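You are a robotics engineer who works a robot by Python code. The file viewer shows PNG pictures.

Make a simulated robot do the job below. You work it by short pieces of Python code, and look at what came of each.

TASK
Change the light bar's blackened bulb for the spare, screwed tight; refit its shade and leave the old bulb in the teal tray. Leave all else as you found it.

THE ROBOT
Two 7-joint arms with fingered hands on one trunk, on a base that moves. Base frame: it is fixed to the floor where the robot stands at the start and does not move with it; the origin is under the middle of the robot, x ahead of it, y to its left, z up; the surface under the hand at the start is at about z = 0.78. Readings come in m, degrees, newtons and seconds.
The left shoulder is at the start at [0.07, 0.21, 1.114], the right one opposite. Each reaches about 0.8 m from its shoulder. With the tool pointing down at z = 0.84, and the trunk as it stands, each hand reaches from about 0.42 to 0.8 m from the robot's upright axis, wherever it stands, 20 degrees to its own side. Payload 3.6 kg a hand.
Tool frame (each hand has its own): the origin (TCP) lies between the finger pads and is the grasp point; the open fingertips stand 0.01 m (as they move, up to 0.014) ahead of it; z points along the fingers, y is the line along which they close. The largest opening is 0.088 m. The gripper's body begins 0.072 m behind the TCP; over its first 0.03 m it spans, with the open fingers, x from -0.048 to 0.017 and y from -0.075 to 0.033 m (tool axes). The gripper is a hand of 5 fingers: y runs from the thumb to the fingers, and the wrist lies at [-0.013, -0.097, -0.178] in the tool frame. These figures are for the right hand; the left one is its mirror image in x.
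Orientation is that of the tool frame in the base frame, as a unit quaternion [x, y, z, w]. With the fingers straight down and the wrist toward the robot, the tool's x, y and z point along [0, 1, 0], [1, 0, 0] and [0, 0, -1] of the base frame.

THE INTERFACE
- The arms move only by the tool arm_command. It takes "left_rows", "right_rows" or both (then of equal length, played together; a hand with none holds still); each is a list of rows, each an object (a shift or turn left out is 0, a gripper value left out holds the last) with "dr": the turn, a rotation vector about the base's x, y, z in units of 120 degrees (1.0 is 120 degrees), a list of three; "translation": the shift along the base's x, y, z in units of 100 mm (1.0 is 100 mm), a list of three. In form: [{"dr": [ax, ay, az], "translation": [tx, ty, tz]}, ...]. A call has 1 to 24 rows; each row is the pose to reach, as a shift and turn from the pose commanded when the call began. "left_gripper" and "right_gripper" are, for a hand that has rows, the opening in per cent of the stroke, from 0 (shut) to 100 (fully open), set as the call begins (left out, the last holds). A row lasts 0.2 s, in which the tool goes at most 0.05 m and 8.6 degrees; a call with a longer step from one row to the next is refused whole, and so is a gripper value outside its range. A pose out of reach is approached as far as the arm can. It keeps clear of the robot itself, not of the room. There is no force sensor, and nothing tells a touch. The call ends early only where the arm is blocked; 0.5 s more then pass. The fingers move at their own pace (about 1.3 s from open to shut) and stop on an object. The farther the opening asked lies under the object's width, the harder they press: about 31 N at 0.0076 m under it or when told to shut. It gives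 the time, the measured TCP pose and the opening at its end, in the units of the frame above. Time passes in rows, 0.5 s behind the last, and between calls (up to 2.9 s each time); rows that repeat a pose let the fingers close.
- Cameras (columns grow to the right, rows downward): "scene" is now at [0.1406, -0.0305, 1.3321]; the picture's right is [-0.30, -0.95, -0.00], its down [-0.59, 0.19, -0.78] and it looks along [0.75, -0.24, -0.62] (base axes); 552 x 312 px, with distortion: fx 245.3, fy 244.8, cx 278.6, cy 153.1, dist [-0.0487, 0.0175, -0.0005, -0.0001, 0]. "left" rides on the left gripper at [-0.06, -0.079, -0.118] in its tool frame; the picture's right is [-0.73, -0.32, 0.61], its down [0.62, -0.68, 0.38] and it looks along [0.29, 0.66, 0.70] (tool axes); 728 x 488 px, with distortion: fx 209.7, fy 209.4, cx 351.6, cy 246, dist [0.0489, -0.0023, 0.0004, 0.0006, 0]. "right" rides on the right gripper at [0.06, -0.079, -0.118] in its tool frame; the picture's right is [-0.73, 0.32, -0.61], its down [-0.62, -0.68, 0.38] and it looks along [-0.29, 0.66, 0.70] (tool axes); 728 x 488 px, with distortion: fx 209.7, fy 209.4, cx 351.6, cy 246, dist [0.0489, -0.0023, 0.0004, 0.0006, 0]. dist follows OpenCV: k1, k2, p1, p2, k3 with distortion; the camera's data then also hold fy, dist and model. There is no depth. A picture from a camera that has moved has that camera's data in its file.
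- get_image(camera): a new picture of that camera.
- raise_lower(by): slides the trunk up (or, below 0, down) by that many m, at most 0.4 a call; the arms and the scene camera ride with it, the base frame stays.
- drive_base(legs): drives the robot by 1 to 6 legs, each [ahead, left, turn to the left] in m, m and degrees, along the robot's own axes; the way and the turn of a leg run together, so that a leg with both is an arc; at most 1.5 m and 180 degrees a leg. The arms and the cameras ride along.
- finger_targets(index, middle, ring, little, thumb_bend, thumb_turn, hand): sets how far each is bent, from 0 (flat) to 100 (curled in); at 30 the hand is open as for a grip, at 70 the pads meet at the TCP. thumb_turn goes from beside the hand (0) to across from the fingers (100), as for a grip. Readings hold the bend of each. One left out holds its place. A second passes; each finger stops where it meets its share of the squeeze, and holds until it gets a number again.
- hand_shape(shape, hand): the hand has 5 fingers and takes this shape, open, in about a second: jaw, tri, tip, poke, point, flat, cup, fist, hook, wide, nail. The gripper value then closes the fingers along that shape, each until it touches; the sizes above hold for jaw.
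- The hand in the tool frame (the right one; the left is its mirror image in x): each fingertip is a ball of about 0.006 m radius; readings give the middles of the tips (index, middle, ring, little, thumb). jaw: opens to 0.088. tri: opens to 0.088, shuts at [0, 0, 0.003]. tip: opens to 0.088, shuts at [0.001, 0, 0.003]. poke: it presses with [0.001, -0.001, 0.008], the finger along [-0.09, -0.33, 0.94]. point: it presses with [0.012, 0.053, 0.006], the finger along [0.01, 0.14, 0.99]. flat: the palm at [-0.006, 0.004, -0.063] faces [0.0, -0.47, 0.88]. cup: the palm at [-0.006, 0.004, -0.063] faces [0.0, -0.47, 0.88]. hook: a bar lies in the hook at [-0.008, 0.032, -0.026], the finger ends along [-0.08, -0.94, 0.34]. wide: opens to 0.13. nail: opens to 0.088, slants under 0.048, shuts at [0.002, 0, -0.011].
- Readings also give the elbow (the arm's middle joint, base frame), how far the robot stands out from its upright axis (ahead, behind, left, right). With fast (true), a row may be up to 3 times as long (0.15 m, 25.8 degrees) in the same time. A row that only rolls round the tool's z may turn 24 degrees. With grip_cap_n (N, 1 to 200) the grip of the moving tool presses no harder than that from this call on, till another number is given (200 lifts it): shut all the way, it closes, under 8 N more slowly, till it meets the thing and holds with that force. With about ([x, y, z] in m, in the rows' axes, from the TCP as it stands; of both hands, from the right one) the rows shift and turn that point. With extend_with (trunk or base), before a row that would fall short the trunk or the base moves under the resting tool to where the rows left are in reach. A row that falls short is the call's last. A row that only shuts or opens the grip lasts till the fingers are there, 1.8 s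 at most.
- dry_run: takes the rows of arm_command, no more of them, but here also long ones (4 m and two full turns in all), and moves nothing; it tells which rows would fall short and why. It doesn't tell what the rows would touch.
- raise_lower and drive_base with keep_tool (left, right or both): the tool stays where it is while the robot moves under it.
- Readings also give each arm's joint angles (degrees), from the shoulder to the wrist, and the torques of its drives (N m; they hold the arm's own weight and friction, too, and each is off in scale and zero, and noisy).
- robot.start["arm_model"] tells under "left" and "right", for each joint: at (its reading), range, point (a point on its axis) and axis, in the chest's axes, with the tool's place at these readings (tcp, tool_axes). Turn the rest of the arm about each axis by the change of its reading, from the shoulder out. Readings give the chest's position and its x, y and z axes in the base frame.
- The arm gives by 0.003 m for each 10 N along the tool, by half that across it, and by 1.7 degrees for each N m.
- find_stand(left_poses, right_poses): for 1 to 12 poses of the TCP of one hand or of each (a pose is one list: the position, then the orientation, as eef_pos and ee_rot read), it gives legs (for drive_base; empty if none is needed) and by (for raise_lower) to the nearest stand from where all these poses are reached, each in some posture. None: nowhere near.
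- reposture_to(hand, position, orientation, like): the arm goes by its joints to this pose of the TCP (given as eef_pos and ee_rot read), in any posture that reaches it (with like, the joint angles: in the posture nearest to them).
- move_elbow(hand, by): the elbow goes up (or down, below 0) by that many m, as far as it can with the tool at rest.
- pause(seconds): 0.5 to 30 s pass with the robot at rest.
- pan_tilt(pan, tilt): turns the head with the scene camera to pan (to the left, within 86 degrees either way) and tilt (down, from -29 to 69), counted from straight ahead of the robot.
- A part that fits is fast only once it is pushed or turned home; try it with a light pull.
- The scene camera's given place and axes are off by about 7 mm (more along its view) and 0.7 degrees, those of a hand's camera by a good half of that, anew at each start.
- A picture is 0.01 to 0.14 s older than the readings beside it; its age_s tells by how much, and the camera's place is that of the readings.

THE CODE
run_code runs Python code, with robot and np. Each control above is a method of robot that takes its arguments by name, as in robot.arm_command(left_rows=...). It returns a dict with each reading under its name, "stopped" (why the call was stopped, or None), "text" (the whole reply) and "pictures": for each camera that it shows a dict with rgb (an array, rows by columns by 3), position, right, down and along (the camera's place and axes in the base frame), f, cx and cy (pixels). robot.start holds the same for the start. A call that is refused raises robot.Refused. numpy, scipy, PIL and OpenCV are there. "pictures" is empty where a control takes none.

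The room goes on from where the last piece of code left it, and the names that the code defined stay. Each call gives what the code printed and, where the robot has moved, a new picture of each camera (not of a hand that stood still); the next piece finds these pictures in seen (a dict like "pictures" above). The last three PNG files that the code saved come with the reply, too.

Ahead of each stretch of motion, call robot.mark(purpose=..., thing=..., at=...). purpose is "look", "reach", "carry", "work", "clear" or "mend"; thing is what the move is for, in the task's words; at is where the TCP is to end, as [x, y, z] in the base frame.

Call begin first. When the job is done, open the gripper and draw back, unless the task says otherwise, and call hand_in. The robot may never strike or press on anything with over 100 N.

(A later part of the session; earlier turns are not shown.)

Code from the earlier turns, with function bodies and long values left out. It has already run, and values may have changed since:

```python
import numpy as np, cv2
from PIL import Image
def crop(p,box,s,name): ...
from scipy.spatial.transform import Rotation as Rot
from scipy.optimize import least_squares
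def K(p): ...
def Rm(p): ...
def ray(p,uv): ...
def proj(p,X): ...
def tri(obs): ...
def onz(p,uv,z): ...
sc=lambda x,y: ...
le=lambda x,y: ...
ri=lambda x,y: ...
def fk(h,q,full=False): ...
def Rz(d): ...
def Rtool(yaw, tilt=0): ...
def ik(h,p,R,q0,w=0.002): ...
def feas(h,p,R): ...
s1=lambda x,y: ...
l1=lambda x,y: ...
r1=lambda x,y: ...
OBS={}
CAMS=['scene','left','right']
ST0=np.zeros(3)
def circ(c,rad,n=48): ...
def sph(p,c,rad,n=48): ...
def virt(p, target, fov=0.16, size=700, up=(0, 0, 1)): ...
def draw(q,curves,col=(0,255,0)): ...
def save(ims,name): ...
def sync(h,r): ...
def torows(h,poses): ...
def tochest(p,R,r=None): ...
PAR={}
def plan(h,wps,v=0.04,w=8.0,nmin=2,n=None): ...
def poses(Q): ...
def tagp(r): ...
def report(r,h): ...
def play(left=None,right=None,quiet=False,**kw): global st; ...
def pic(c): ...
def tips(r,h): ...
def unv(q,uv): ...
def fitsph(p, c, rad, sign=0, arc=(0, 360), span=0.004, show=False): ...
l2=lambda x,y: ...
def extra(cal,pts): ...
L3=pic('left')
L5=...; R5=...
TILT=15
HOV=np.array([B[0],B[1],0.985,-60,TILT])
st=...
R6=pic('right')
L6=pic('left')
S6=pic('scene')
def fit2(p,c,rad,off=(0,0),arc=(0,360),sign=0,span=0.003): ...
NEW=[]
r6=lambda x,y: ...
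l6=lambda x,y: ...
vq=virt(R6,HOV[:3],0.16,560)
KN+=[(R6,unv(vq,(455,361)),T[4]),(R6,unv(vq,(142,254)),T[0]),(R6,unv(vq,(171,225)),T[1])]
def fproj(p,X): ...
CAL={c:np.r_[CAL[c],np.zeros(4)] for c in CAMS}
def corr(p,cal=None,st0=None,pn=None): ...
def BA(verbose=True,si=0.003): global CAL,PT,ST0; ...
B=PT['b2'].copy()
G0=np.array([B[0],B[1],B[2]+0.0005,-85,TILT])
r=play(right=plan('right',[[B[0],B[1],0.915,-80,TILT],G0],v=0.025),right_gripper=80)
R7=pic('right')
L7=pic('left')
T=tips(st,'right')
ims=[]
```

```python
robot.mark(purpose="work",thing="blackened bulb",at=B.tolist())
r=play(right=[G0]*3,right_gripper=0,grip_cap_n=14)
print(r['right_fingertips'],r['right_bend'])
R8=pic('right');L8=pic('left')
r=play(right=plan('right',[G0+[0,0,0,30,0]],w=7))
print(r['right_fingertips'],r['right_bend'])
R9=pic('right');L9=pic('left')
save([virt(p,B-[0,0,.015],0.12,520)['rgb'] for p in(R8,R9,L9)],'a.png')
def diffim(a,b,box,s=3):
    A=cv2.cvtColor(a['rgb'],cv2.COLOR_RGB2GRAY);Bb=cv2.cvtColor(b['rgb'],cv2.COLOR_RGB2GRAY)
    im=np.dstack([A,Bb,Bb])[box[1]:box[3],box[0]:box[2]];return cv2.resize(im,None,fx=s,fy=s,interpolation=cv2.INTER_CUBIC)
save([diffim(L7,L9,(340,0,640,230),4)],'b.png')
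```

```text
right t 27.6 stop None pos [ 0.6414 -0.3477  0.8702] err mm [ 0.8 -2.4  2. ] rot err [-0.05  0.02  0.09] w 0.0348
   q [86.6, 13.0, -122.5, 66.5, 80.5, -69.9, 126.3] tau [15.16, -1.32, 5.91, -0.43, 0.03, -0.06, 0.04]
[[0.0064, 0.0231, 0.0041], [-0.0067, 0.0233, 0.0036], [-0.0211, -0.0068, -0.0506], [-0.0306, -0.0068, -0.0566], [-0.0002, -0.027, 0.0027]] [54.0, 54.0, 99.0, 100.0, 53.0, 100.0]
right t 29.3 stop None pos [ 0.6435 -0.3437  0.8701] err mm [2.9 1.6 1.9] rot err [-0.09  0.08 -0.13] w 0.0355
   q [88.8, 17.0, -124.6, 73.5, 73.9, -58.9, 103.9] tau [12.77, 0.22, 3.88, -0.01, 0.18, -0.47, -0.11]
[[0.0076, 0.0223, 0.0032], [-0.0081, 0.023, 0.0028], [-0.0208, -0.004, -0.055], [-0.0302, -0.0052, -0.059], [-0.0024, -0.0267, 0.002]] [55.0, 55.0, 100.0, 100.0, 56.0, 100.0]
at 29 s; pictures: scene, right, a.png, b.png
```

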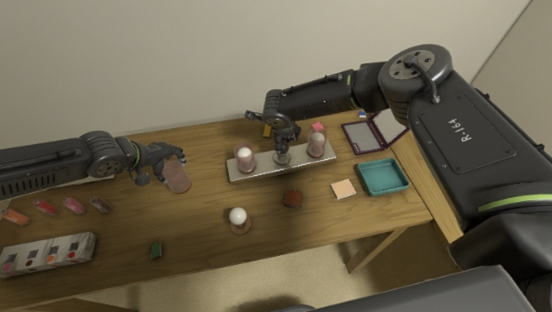

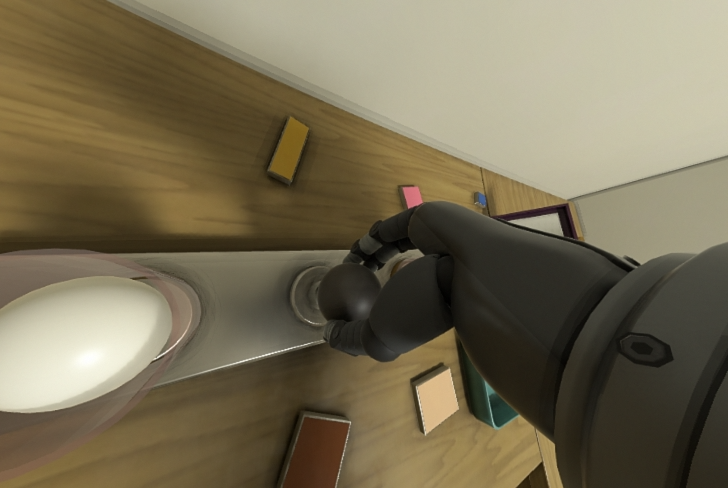

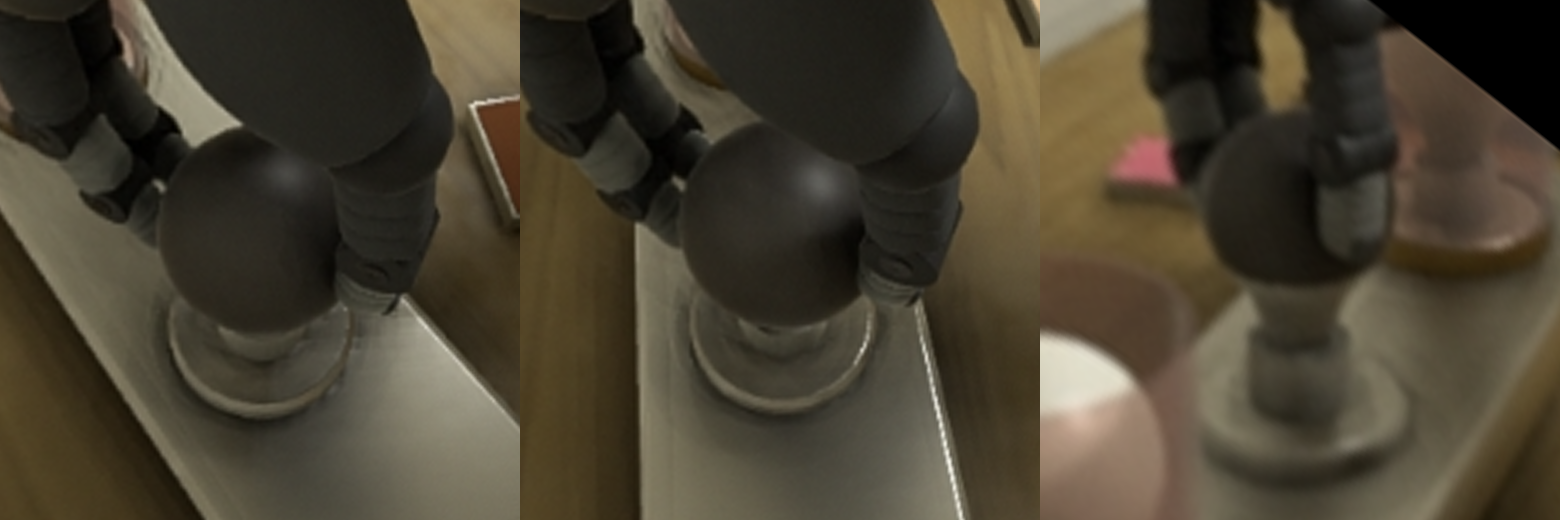

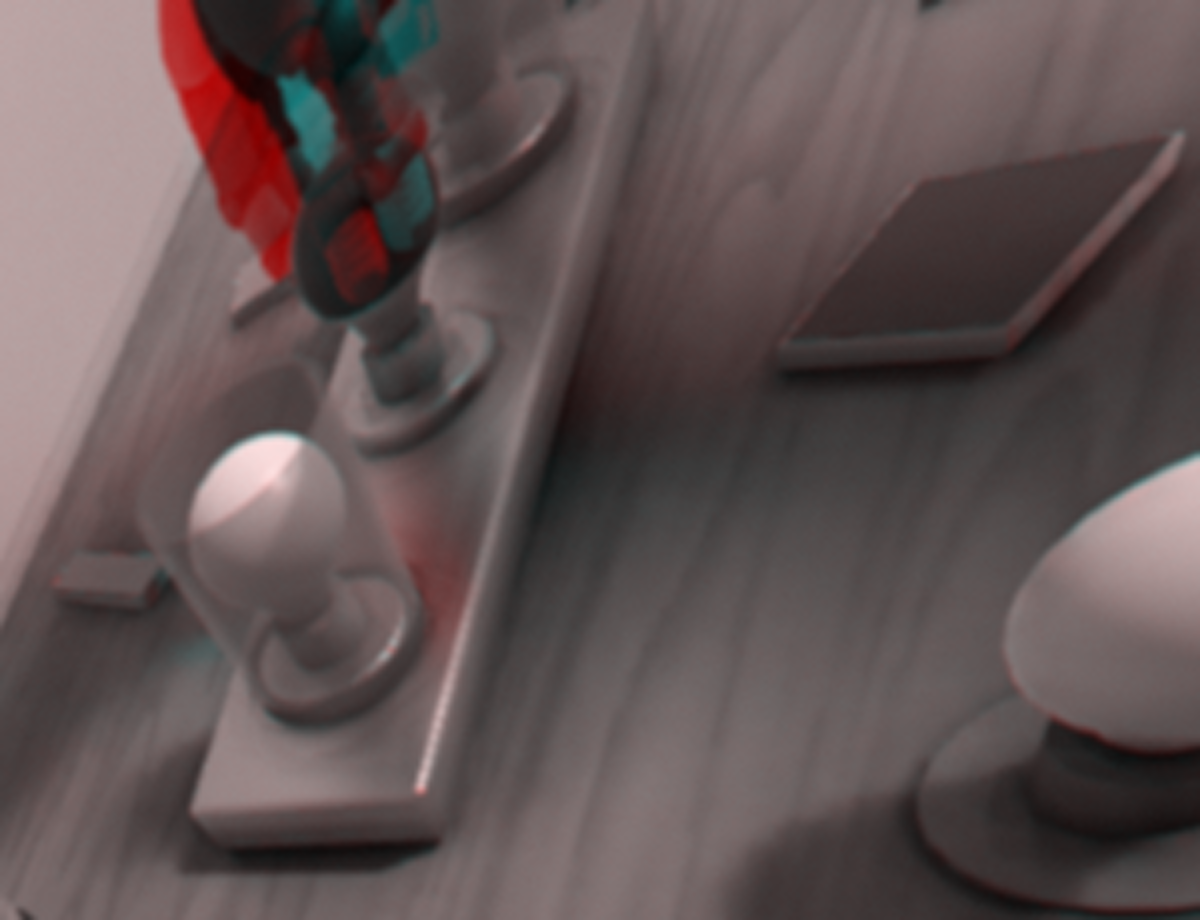

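```python
G1=np.array([B[0],B[1],B[2]+0.002,95,TILT])
r=play(right=plan('right',[G1],w=8))
print(r['right_fingertips'],r['right_bend'])
R10=pic('right');L10=pic('left')
def lview(p,ref=None,fov=0.1,size=600,c=None):
    # left view registered onto the reference picture by its static parts
    ref=ref or L6
    a=cv2.cvtColor(ref['rgb'],cv2.COLOR_RGB2GRAY).astype(np.float32);b=cv2.cvtColor(p['rgb'],cv2.COLOR_RGB2GRAY).astype(np.float32)
    hp=lambda g:(lambda l:cv2.GaussianBlur(l,(0,0),0.8)-cv2.GaussianBlur(l,(0,0),4))(np.log(g+10))
    m=np.zeros(a.shape,np.uint8);m[105:220,350:480]=255;m[20:110,520:640]=255;m[85:115,420:475]=255
    W=np.eye(2,3,dtype=np.float32)
    cc,W=cv2.findTransformECC(hp(a),hp(b),W,cv2.MOTION_AFFINE,(3,100,1e-6),m,1)
    q=dict(ref);q['rgb']=cv2.warpAffine(p['rgb'],W,(728,488),flags=cv2.INTER_CUBIC|cv2.WARP_INVERSE_MAP)
    return q
def marks(q):
    v=virt(q,B-[0,0,.015],0.1,520);return draw(v,[sph(v,B,.0217)])
save([marks(lview(p)) for p in(L6,L9,L10)],'a.png')
save([diffim(L6,lview(L10),(340,0,640,230),4)],'b.png')
```

```text
right t 33.8 stop None pos [ 0.6402 -0.3425  0.8704] err mm [-0.4  2.8  0.7] rot err [ 0.28  0.06 -0.27] w 0.0344
   q [74.9, 15.6, -99.5, 44.3, 112.9, -69.3, -92.2] tau [16.5, -0.04, 5.61, -1.2, -0.48, 1.39, -0.26]
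[[0.008, 0.0231, 0.0028], [-0.0081, 0.023, 0.0028], [-0.0208, -0.004, -0.055], [-0.0302, -0.0052, -0.059], [-0.0001, -0.0259, 0.003]] [54.0, 54.0, 100.0, 100.0, 54.0, 100.0]
at 34 s; pictures: scene, right, a.png, b.png
```

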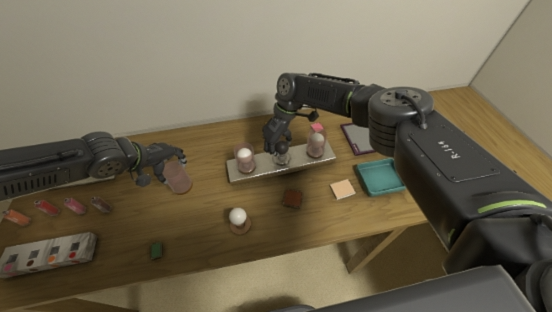

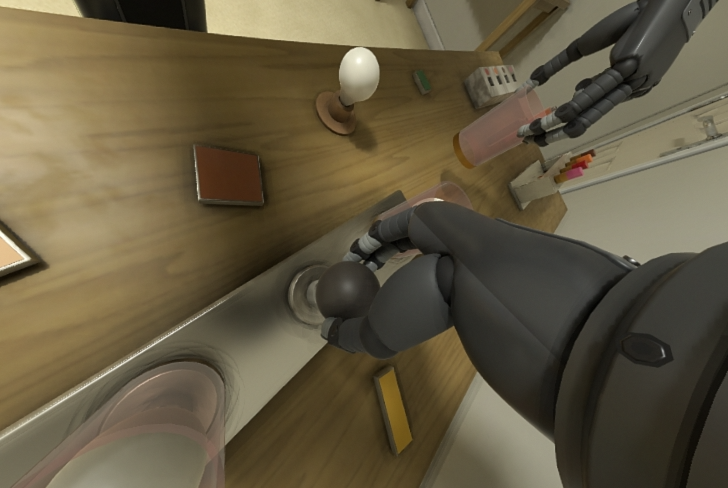

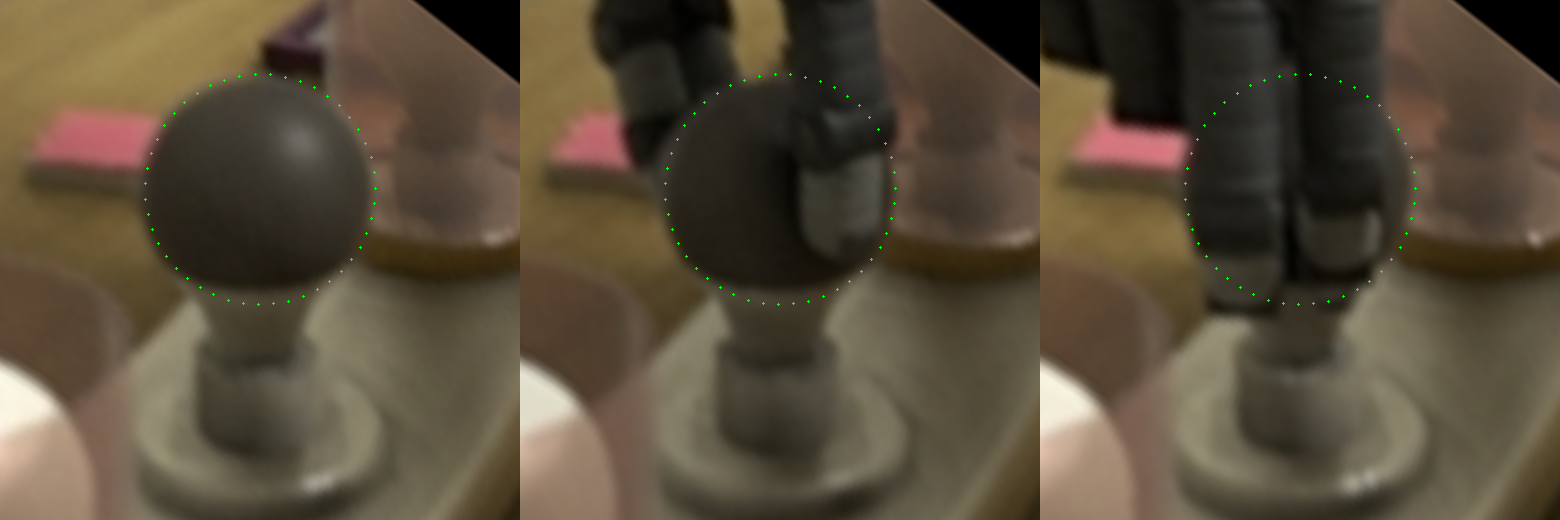

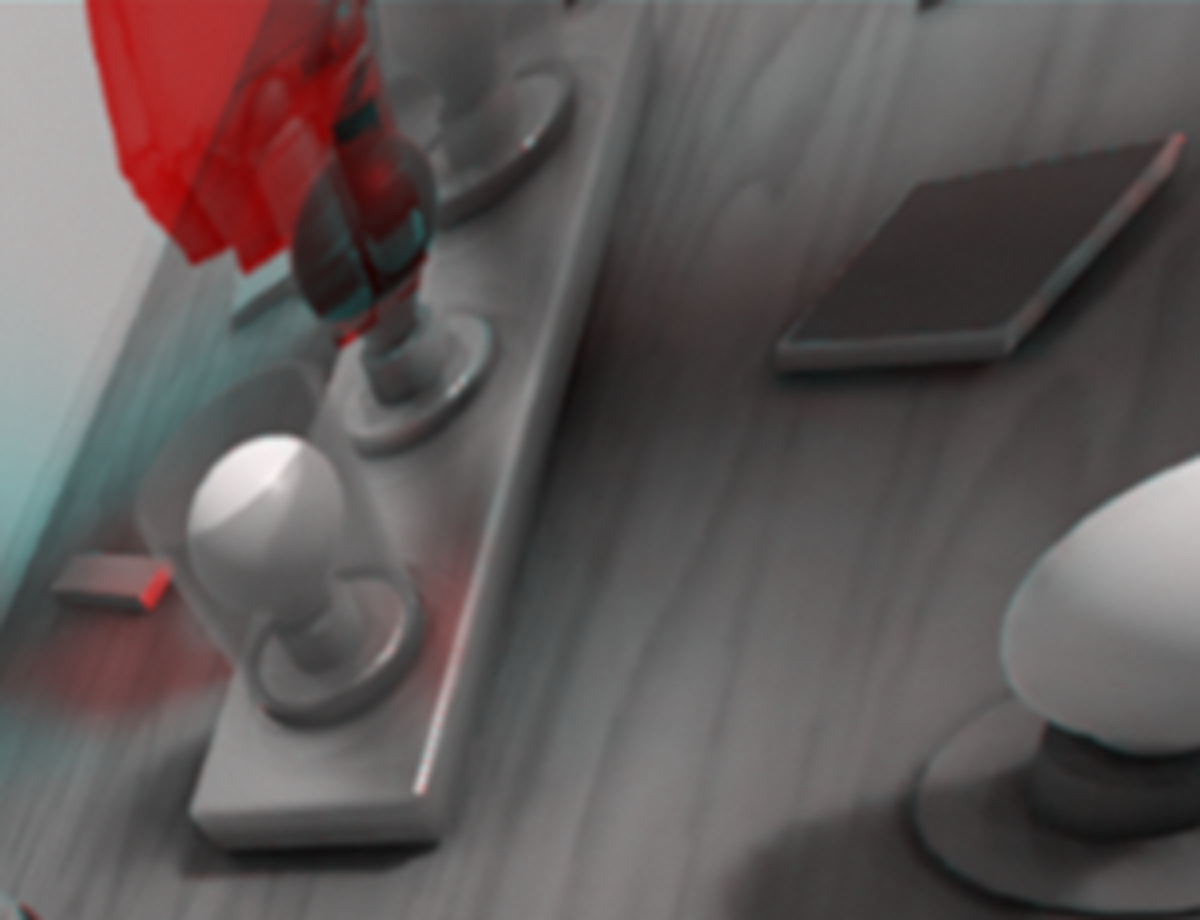

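```python
from scipy.ndimage import map_coordinates as mc
def gray(p): return cv2.GaussianBlur(p['rgb'].astype(np.float32).mean(2),(0,0),0.6)
def edgefit(p,c0,r0,arcs,span=3.,sign=1):
    # edge points round a near-circular outline in raw pixels
    g=gray(p);pts=[]
    for a in np.radians(np.concatenate([np.arange(a0,a1,3) for a0,a1 in arcs])):
        rs=np.arange(r0-span,r0+span,0.1);xs=c0[0]+rs*np.cos(a);ys=c0[1]-rs*np.sin(a)
        v=mc(g,[ys,xs],order=3);dv=np.gradient(v);i=np.argmax(sign*dv);pts.append((xs[i],ys[i]))
    return np.array(pts)
def show(p,box,s,ptsl=()):
    im=cv2.resize(p['rgb'][box[1]:box[3],box[0]:box[2]],None,fx=s,fy=s,interpolation=cv2.INTER_CUBIC)
    im=np.clip((im/255.)**0.7*300,0,255).astype(np.uint8)
    for pts in ptsl:
        for u in pts: cv2.circle(im,(int((u[0]-box[0]+.5)*s),int((u[1]-box[1]+.5)*s)),1,(255,0,0),-1)
    return im
save([show(p,(280,250,390,345),7) for p in(R8,R10)],'a.png')
save([show(p,(280,250,390,345),7) for p in(R7,R9)],'b.png')
```

```text
at 34 s; pictures: a.png, b.png
```

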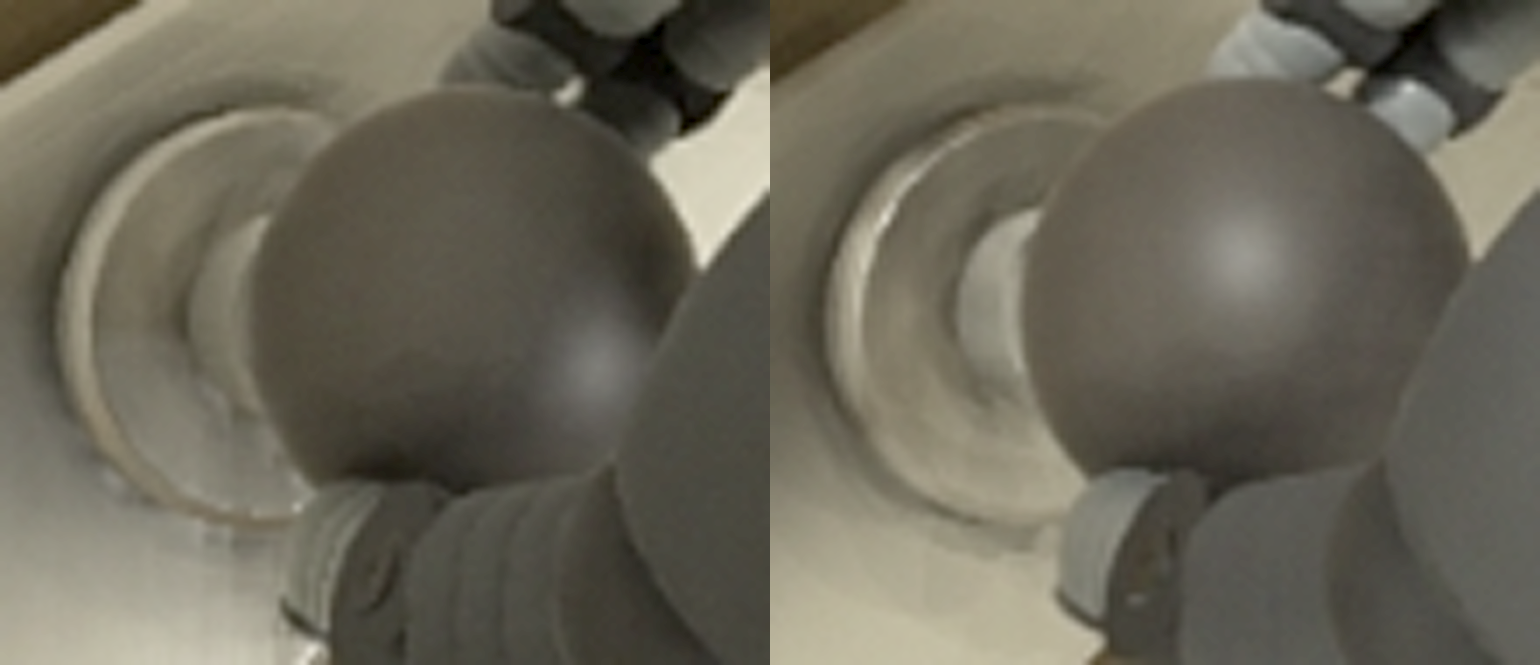

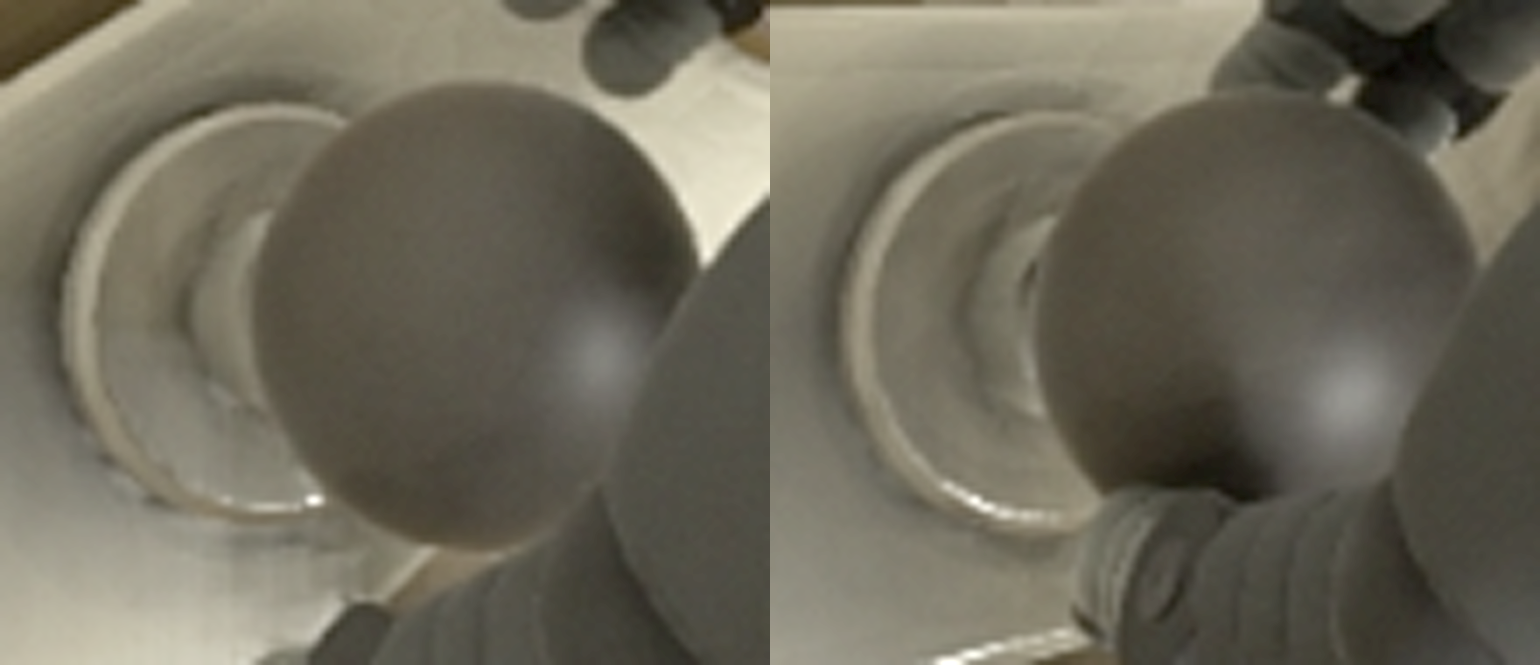

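```python
def swing(yaw,z,opening=72,xy=None):
    xy=B[:2] if xy is None else xy
    Q=plan('right',[[xy[0],xy[1],z,yaw,TILT]],w=8.2)
    Q=np.vstack([PAR['right'],Q])
    return play(right=Q,right_gripper=opening)
r=swing(-85,B[2]+0.001)
R11=pic('right');L11=pic('left')
save([marks(lview(p)) for p in(L6,L7,L11)],'a.png')
save([diffim(lview(L7),lview(L11),(400,20,480,120),9)],'b.png')
save([show(p,(280,250,390,345),7) for p in(R7,R11)],'c.png')
```

```text
right t 40.2 stop None pos [ 0.6397 -0.3466  0.8691] err mm [-0.9 -1.3  0.4] rot err [0.18 0.15 0.11] w 0.0659
   q [85.7, 13.4, -121.0, 66.5, 79.1, -70.6, 126.2] tau [14.94, -1.01, 5.86, -1.04, -0.2, -0.26, 0.1]
at 40 s; pictures: scene, right, a.png, b.png, c.png
```

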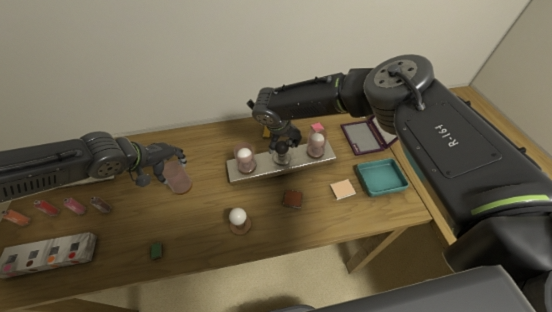

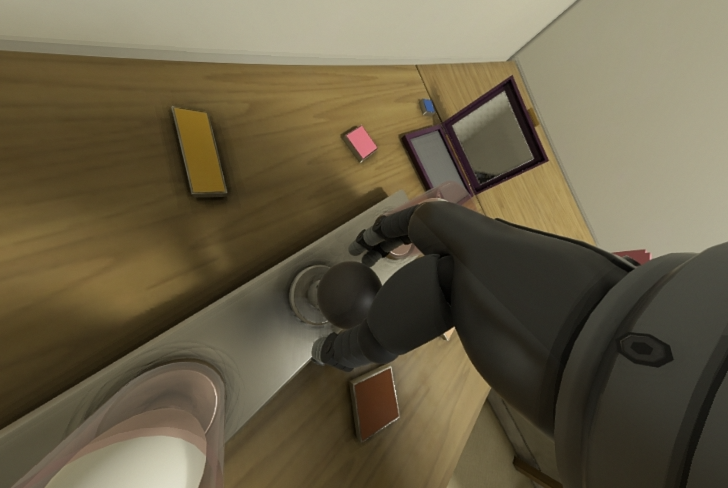

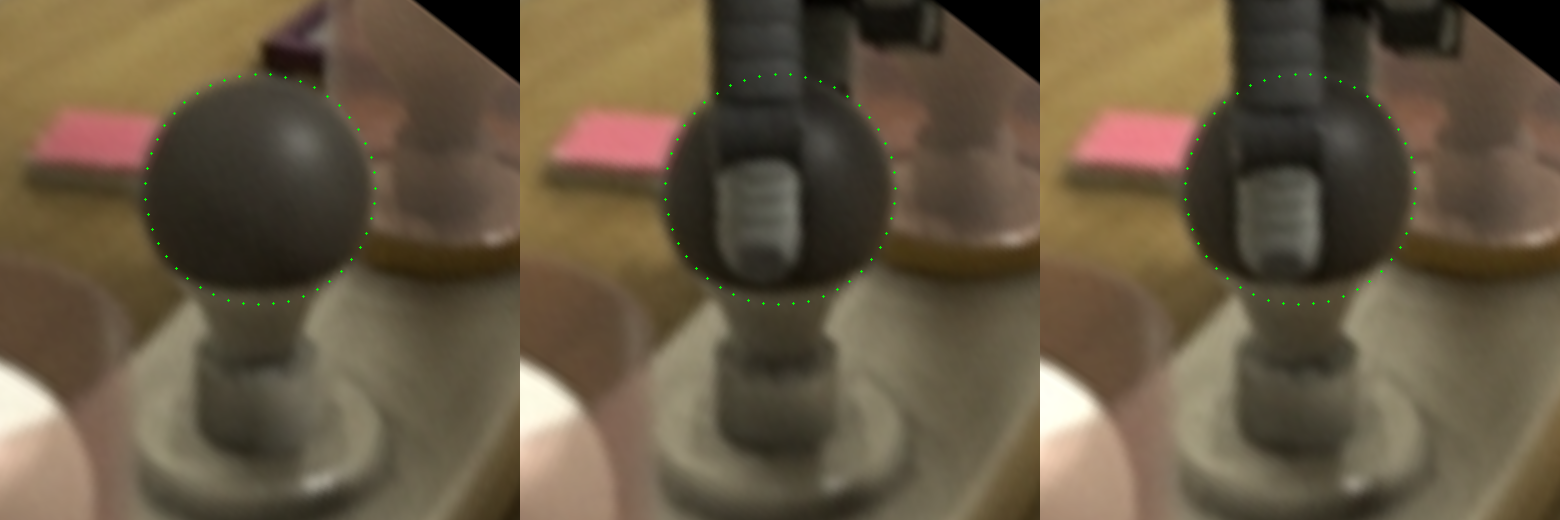

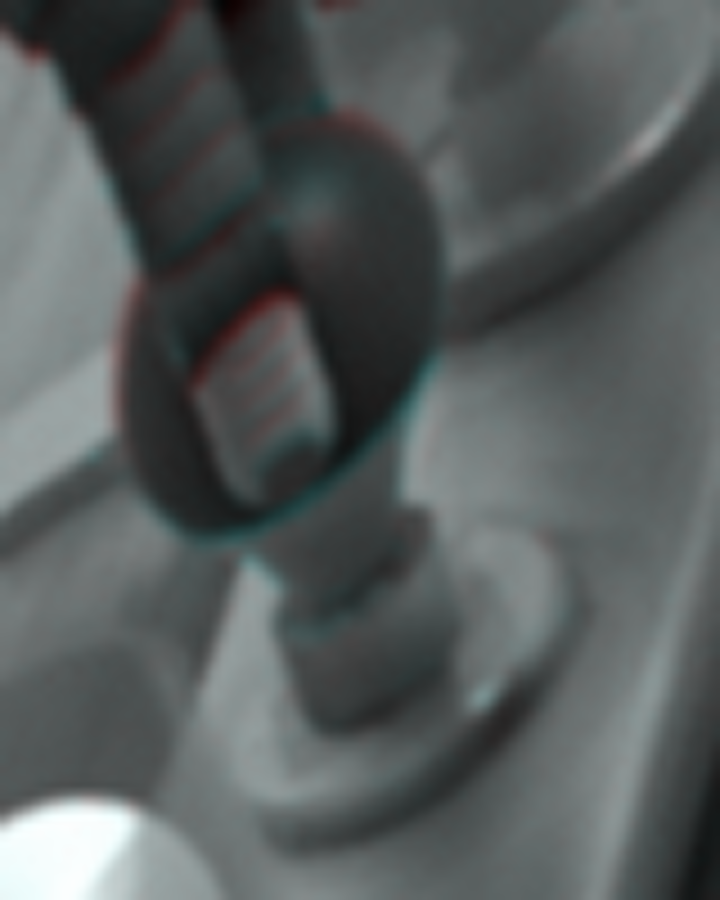

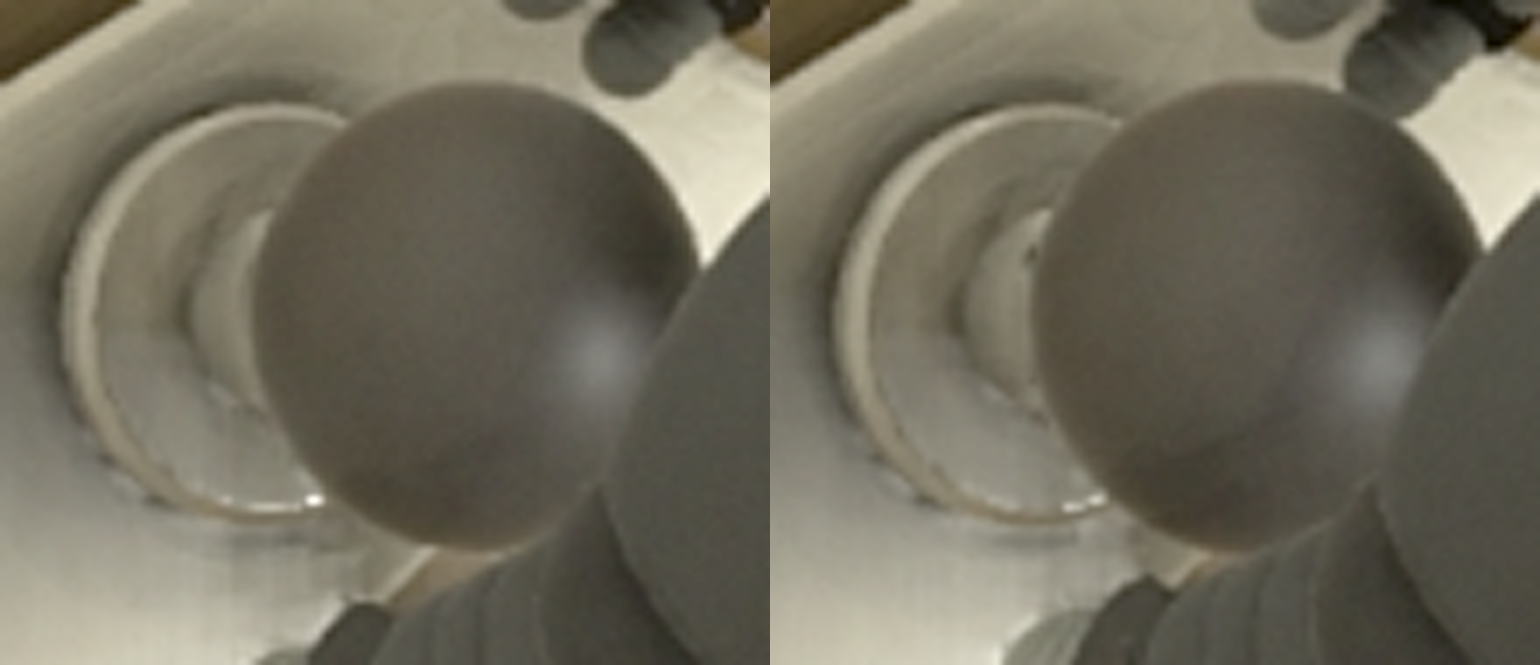

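```python
def lowedge(p):
    v=virt(lview(p),B-[0,0,.015],0.1,520);g=cv2.GaussianBlur(v['rgb'].astype(np.float32).mean(2),(0,0),2)
    prof=g[240:310,283:300].mean(1);d=np.gradient(prof);i=np.argmax(d);w=np.clip(d-d.max()*.5,0,None)
    return 240+(w*np.arange(len(w))).sum()/w.sum()
e0=lowedge(L7);print([(e0-lowedge(p))/5.2/0.925 for p in(L6,L8,L9,L11)])
def grip(cap=14,n=3): return play(right=[PAR['right']]*n,right_gripper=0,grip_cap_n=cap,quiet=True)
def stroke(yaw,z,w=8.0,xy=None):
    xy=B[:2] if xy is None else xy
    r=play(right=plan('right',[[xy[0],xy[1],z,yaw,TILT]],w=w));print('  ',r['right_fingertips']);return r
r=grip();print(r['right_fingertips'])
r=stroke(95,B[2]+0.005)
R12=pic('right');L12=pic('left')
save([marks(lview(p)) for p in(L10,L12)],'a.png')
save([show(p,(280,250,390,345),7) for p in(R10,R12)],'c.png')
```

```text
[np.float64(0.051723851515923285), np.float64(-0.059285475812106095), np.float64(0.15468942726404655), np.float64(1.3030882411352656)]
[[0.0073, 0.0217, 0.003], [-0.0069, 0.0225, 0.0026], [-0.0212, -0.0054, -0.049], [-0.031, -0.006, -0.0549], [-0.001, -0.0271, 0.0016]]
right t 47.9 stop None pos [ 0.6403 -0.345   0.8709] err mm [-0.3  0.3 -1.8] rot err [-0.08 -0.01  0.21] w 0.0348
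   q [75.5, 15.7, -100.2, 44.7, 113.4, -69.4, -92.2] tau [20.06, 0.54, 6.47, -1.44, -0.53, 1.32, -0.25]
   [[0.0077, 0.0229, 0.0042], [-0.0069, 0.0225, 0.0026], [-0.0212, -0.0041, -0.054], [-0.0301, -0.0042, -0.0592], [-0.0002, -0.0259, 0.0016]]
at 48 s; pictures: scene, right, a.png, c.png
```

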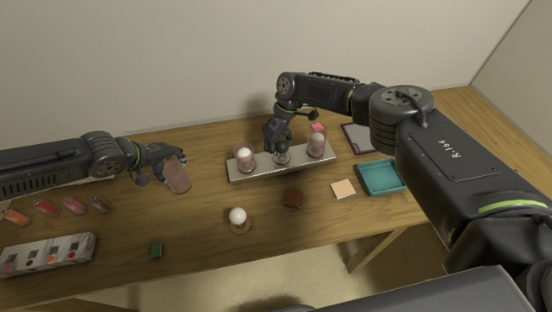

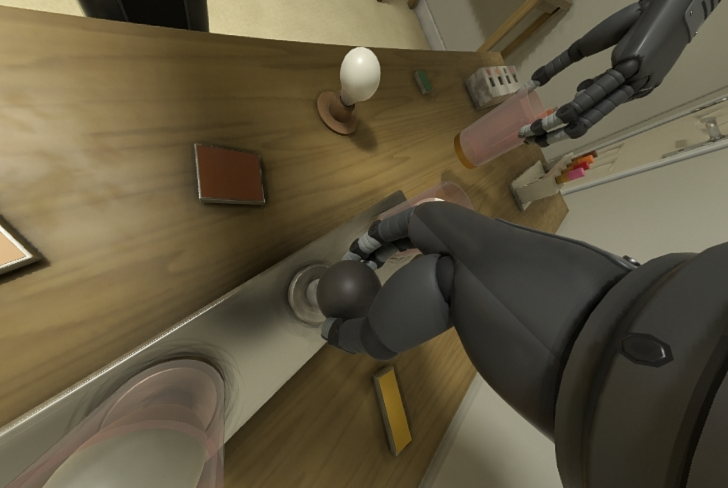

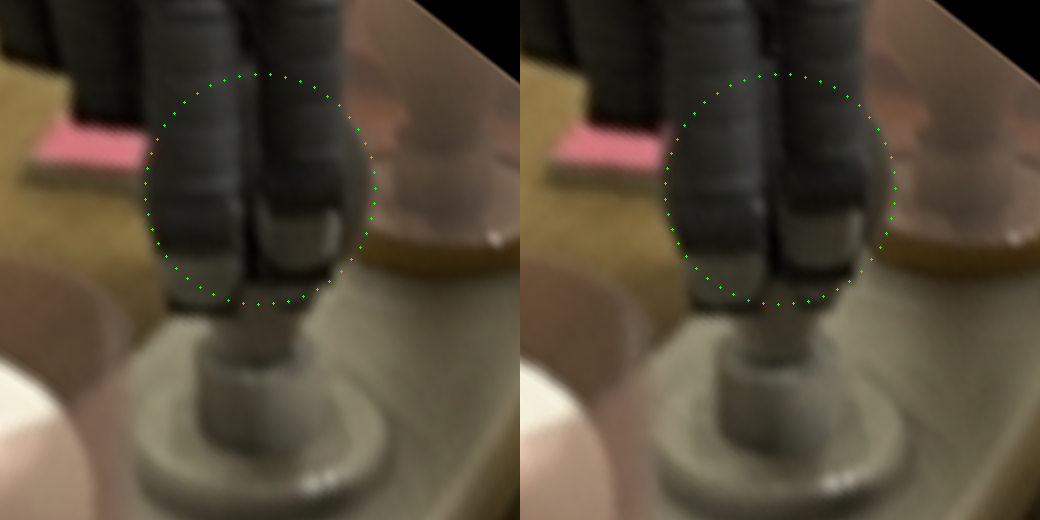

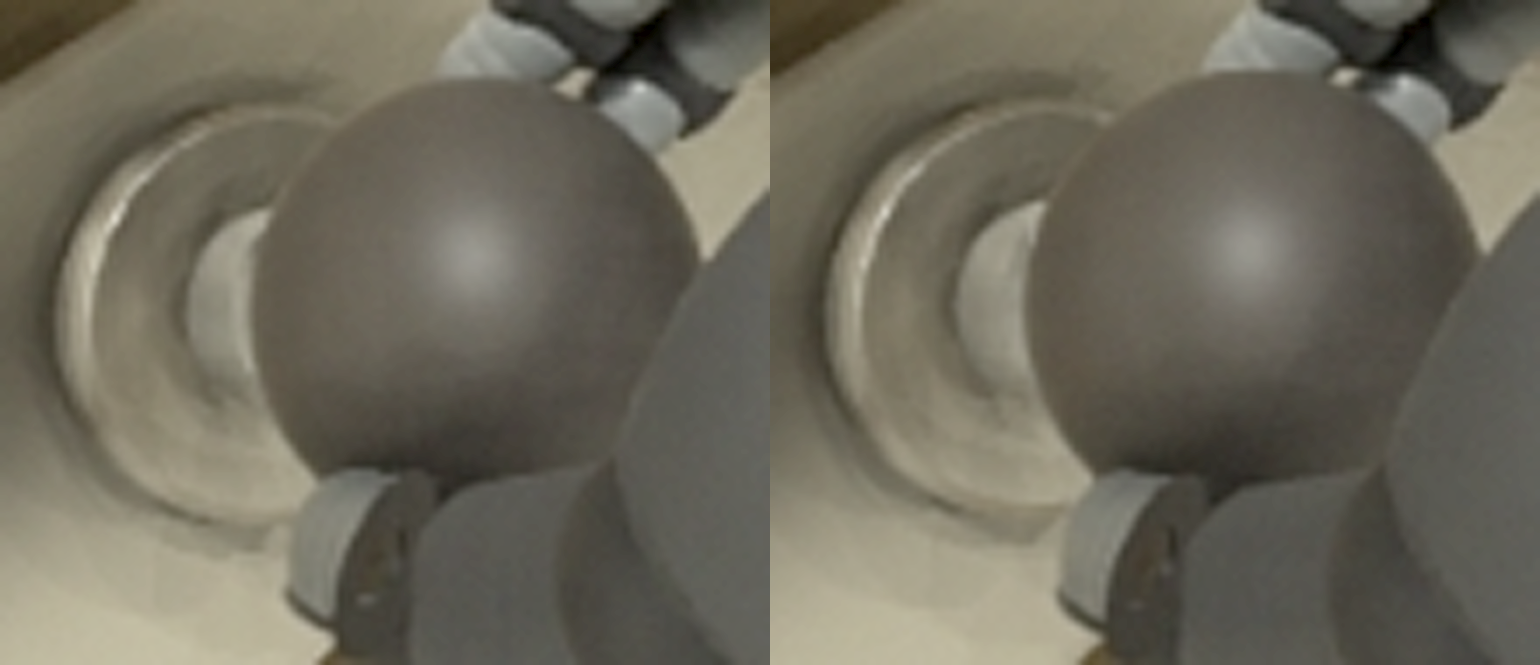

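```python
r=swing(-85,B[2]+0.002)
L13=pic('left');R13=pic('right');print('rise',(e0-lowedge(L13))/5.2/0.925)
r=grip();print(r['right_fingertips'])
r=stroke(95,B[2]+0.0065)
R14=pic('right');L14=pic('left')
save([marks(lview(p)) for p in(L13,L12,L14)],'a.png')
save([show(p,(280,250,390,345),7) for p in(R12,R14)],'c.png')
```

```text
right t 54.2 stop None pos [ 0.6409 -0.345   0.8685] err mm [ 0.3  0.3 -1.2] rot err [-0.06  0.13  0.1 ] w 0.0637
   q [86.1, 13.8, -120.2, 67.2, 78.8, -71.8, 126.2] tau [14.85, -0.86, 5.96, -1.0, -0.21, -0.31, 0.09]
rise 2.8644498616746854
[[0.0068, 0.0228, 0.0033], [-0.0061, 0.0236, 0.0032], [-0.0207, -0.0054, -0.0493], [-0.0303, -0.0069, -0.0538], [-0.0001, -0.0268, 0.0025]]
right t 61.7 stop None pos [ 0.6399 -0.3453  0.8721] err mm [-0.7 -0.  -2.1] rot err [ 0.17 -0.02  0.09] w 0.0352
   q [74.8, 16.2, -98.0, 45.2, 111.5, -70.1, -91.6] tau [19.81, 0.55, 7.35, -1.27, -0.34, 1.0, -0.17]
   [[0.0082, 0.0232, 0.0036], [-0.0074, 0.0242, 0.0031], [-0.0208, -0.0041, -0.0547], [-0.0319, -0.005, -0.0593], [-0.0009, -0.0263, 0.0014]]
at 62 s; pictures: scene, a.png, c.png
```

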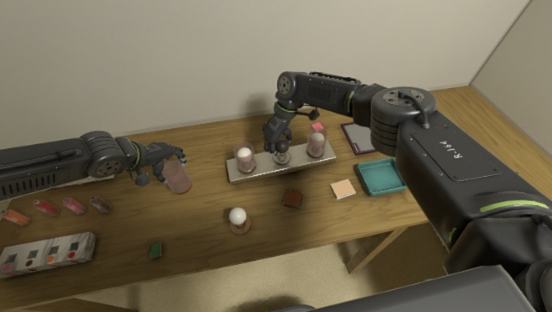

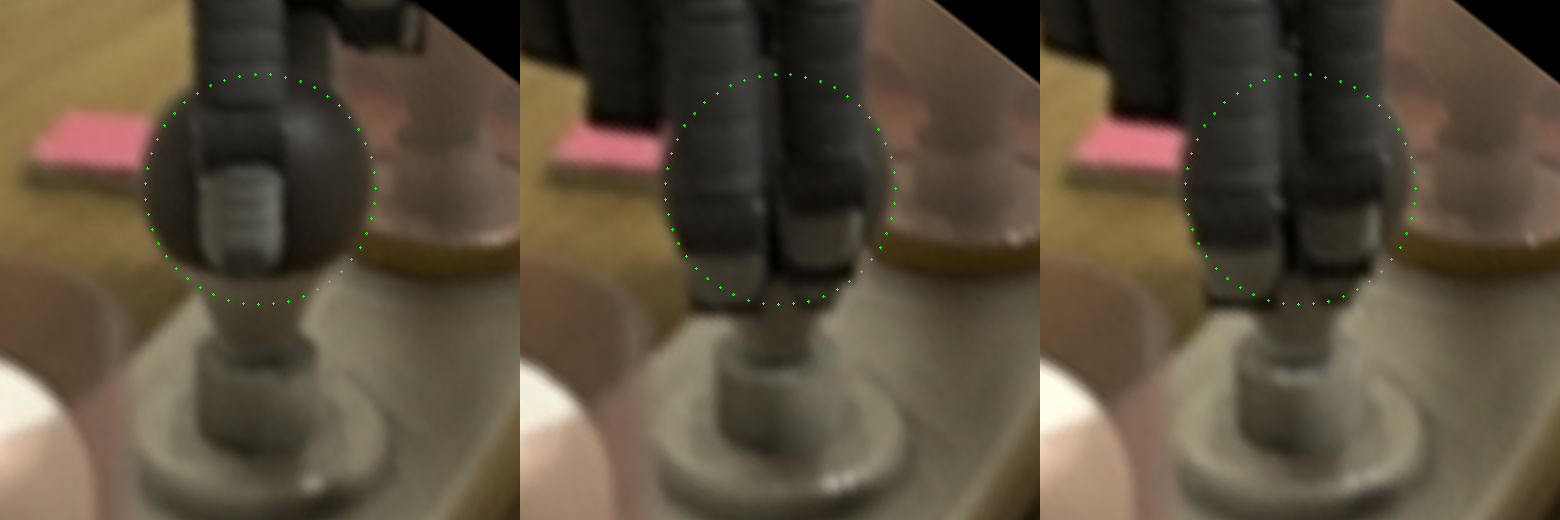

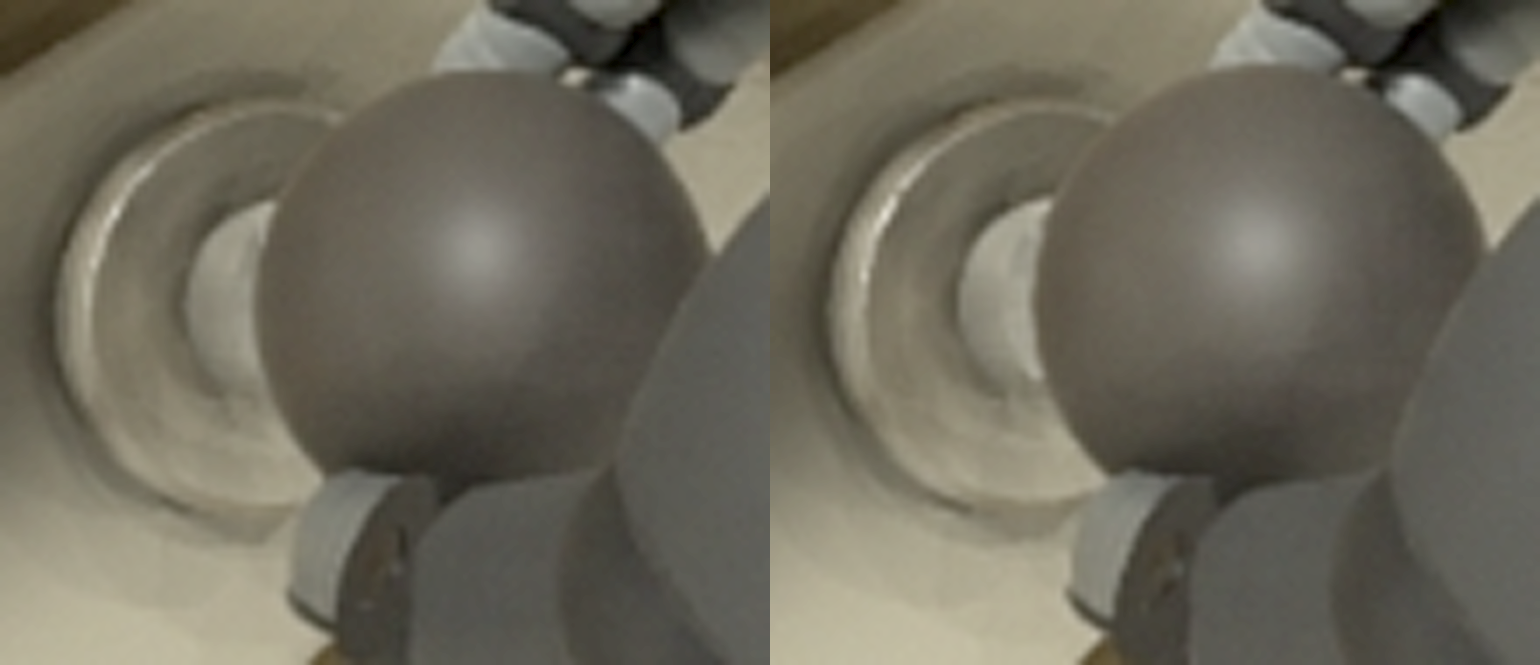

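```python
r=swing(-85,B[2]+0.0035)
L15=pic('left');R15=pic('right');print('rise',(e0-lowedge(L15))/5.2/0.925)
r=grip();print(r['right_fingertips'])
r=stroke(95,B[2]+0.008)
R16=pic('right');L16=pic('left')
save([marks(lview(p)) for p in(L15,L14,L16)],'a.png')
save([show(p,(280,250,390,345),7) for p in(R14,R16)],'c.png')
```

```text
right t 68.0 stop None pos [ 0.64   -0.3454  0.8714] err mm [-0.6 -0.1  0.2] rot err [ 0.19  0.05 -0.02] w 0.0619
   q [85.9, 14.1, -119.7, 67.3, 78.5, -71.9, 126.3] tau [14.85, -0.96, 6.09, -1.04, -0.19, -0.28, 0.09]
rise 4.197940097337272
[[0.0076, 0.0234, 0.0032], [-0.0073, 0.0243, 0.0024], [-0.0208, -0.006, -0.0511], [-0.0319, -0.0054, -0.0558], [0.0003, -0.0258, 0.0017]]
right t 75.5 stop None pos [ 0.6407 -0.3452  0.8744] err mm [ 0.1  0.1 -1.3] rot err [ 0.06 -0.25  0.12] w 0.034
   q [75.3, 16.7, -98.3, 46.4, 111.5, -69.6, -91.1] tau [19.29, 0.34, 7.21, -0.98, -0.18, 0.6, -0.13]
   [[0.0081, 0.0242, 0.0035], [-0.0076, 0.0249, 0.0023], [-0.0213, -0.0044, -0.0542], [-0.0304, -0.0038, -0.0595], [-0.0001, -0.0246, 0.003]]
at 75 s; pictures: scene, a.png, c.png
```

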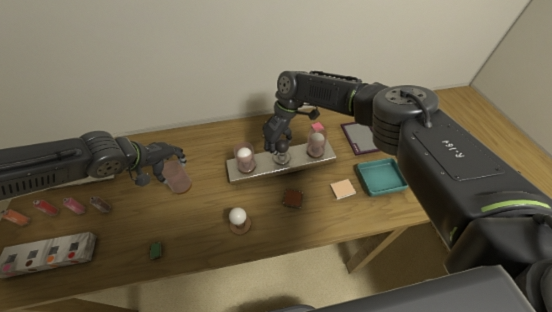

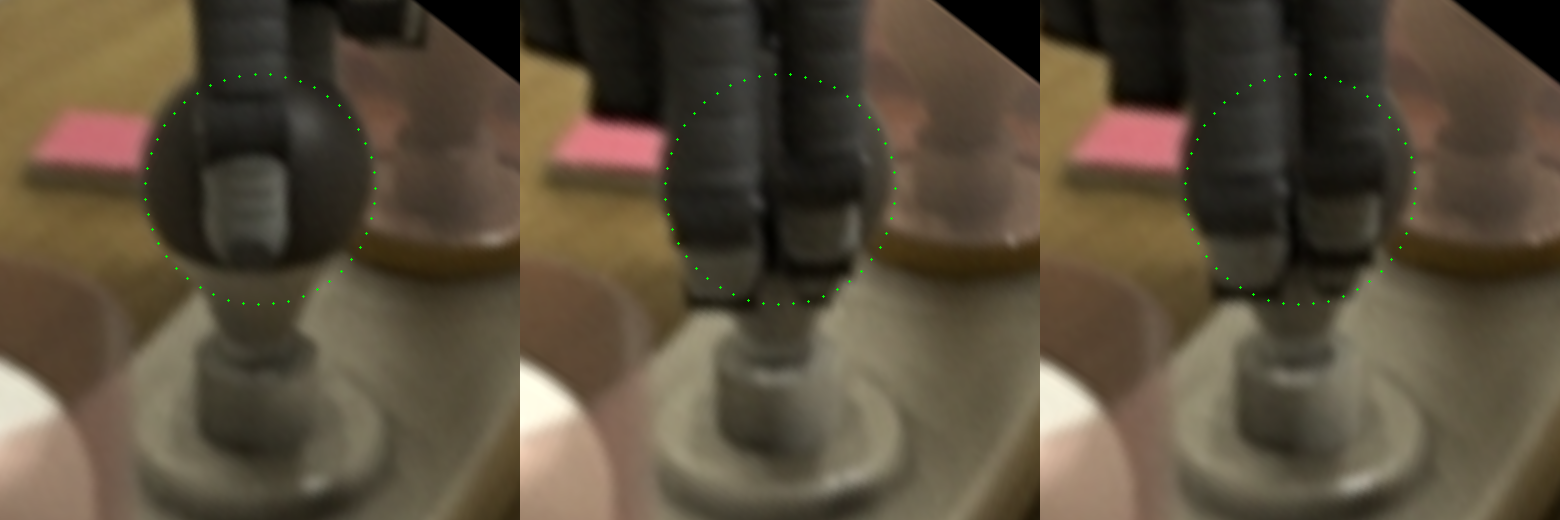

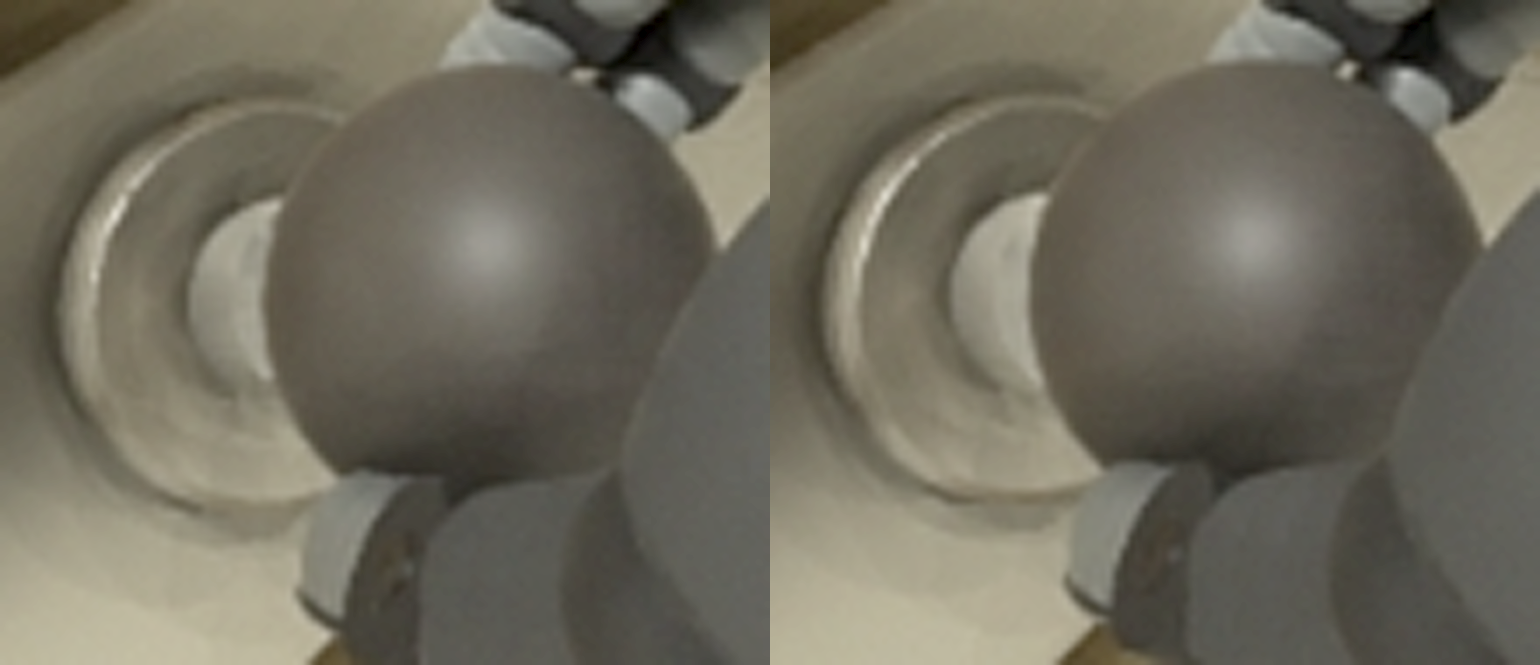

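```python
r=play(right=plan('right',[PAR['right']+[0,0,.003,0,0]],n=2))
R17=pic('right');L17=pic('left')
save([marks(lview(p)) for p in(L16,L17)],'a.png')
save([show(p,(280,250,390,345),7) for p in(R16,R17)],'c.png')
```

```text
right t 76.1 stop None pos [ 0.6407 -0.3451  0.8748] err mm [ 0.1  0.2 -3.9] rot err [-0.07 -0.14  0.11] w 0.034
   q [75.3, 16.8, -98.3, 46.7, 111.3, -69.7, -90.9] tau [21.4, 0.29, 8.33, -0.46, 0.11, 0.62, -0.04]
at 76 s; pictures: scene, a.png, c.png
```

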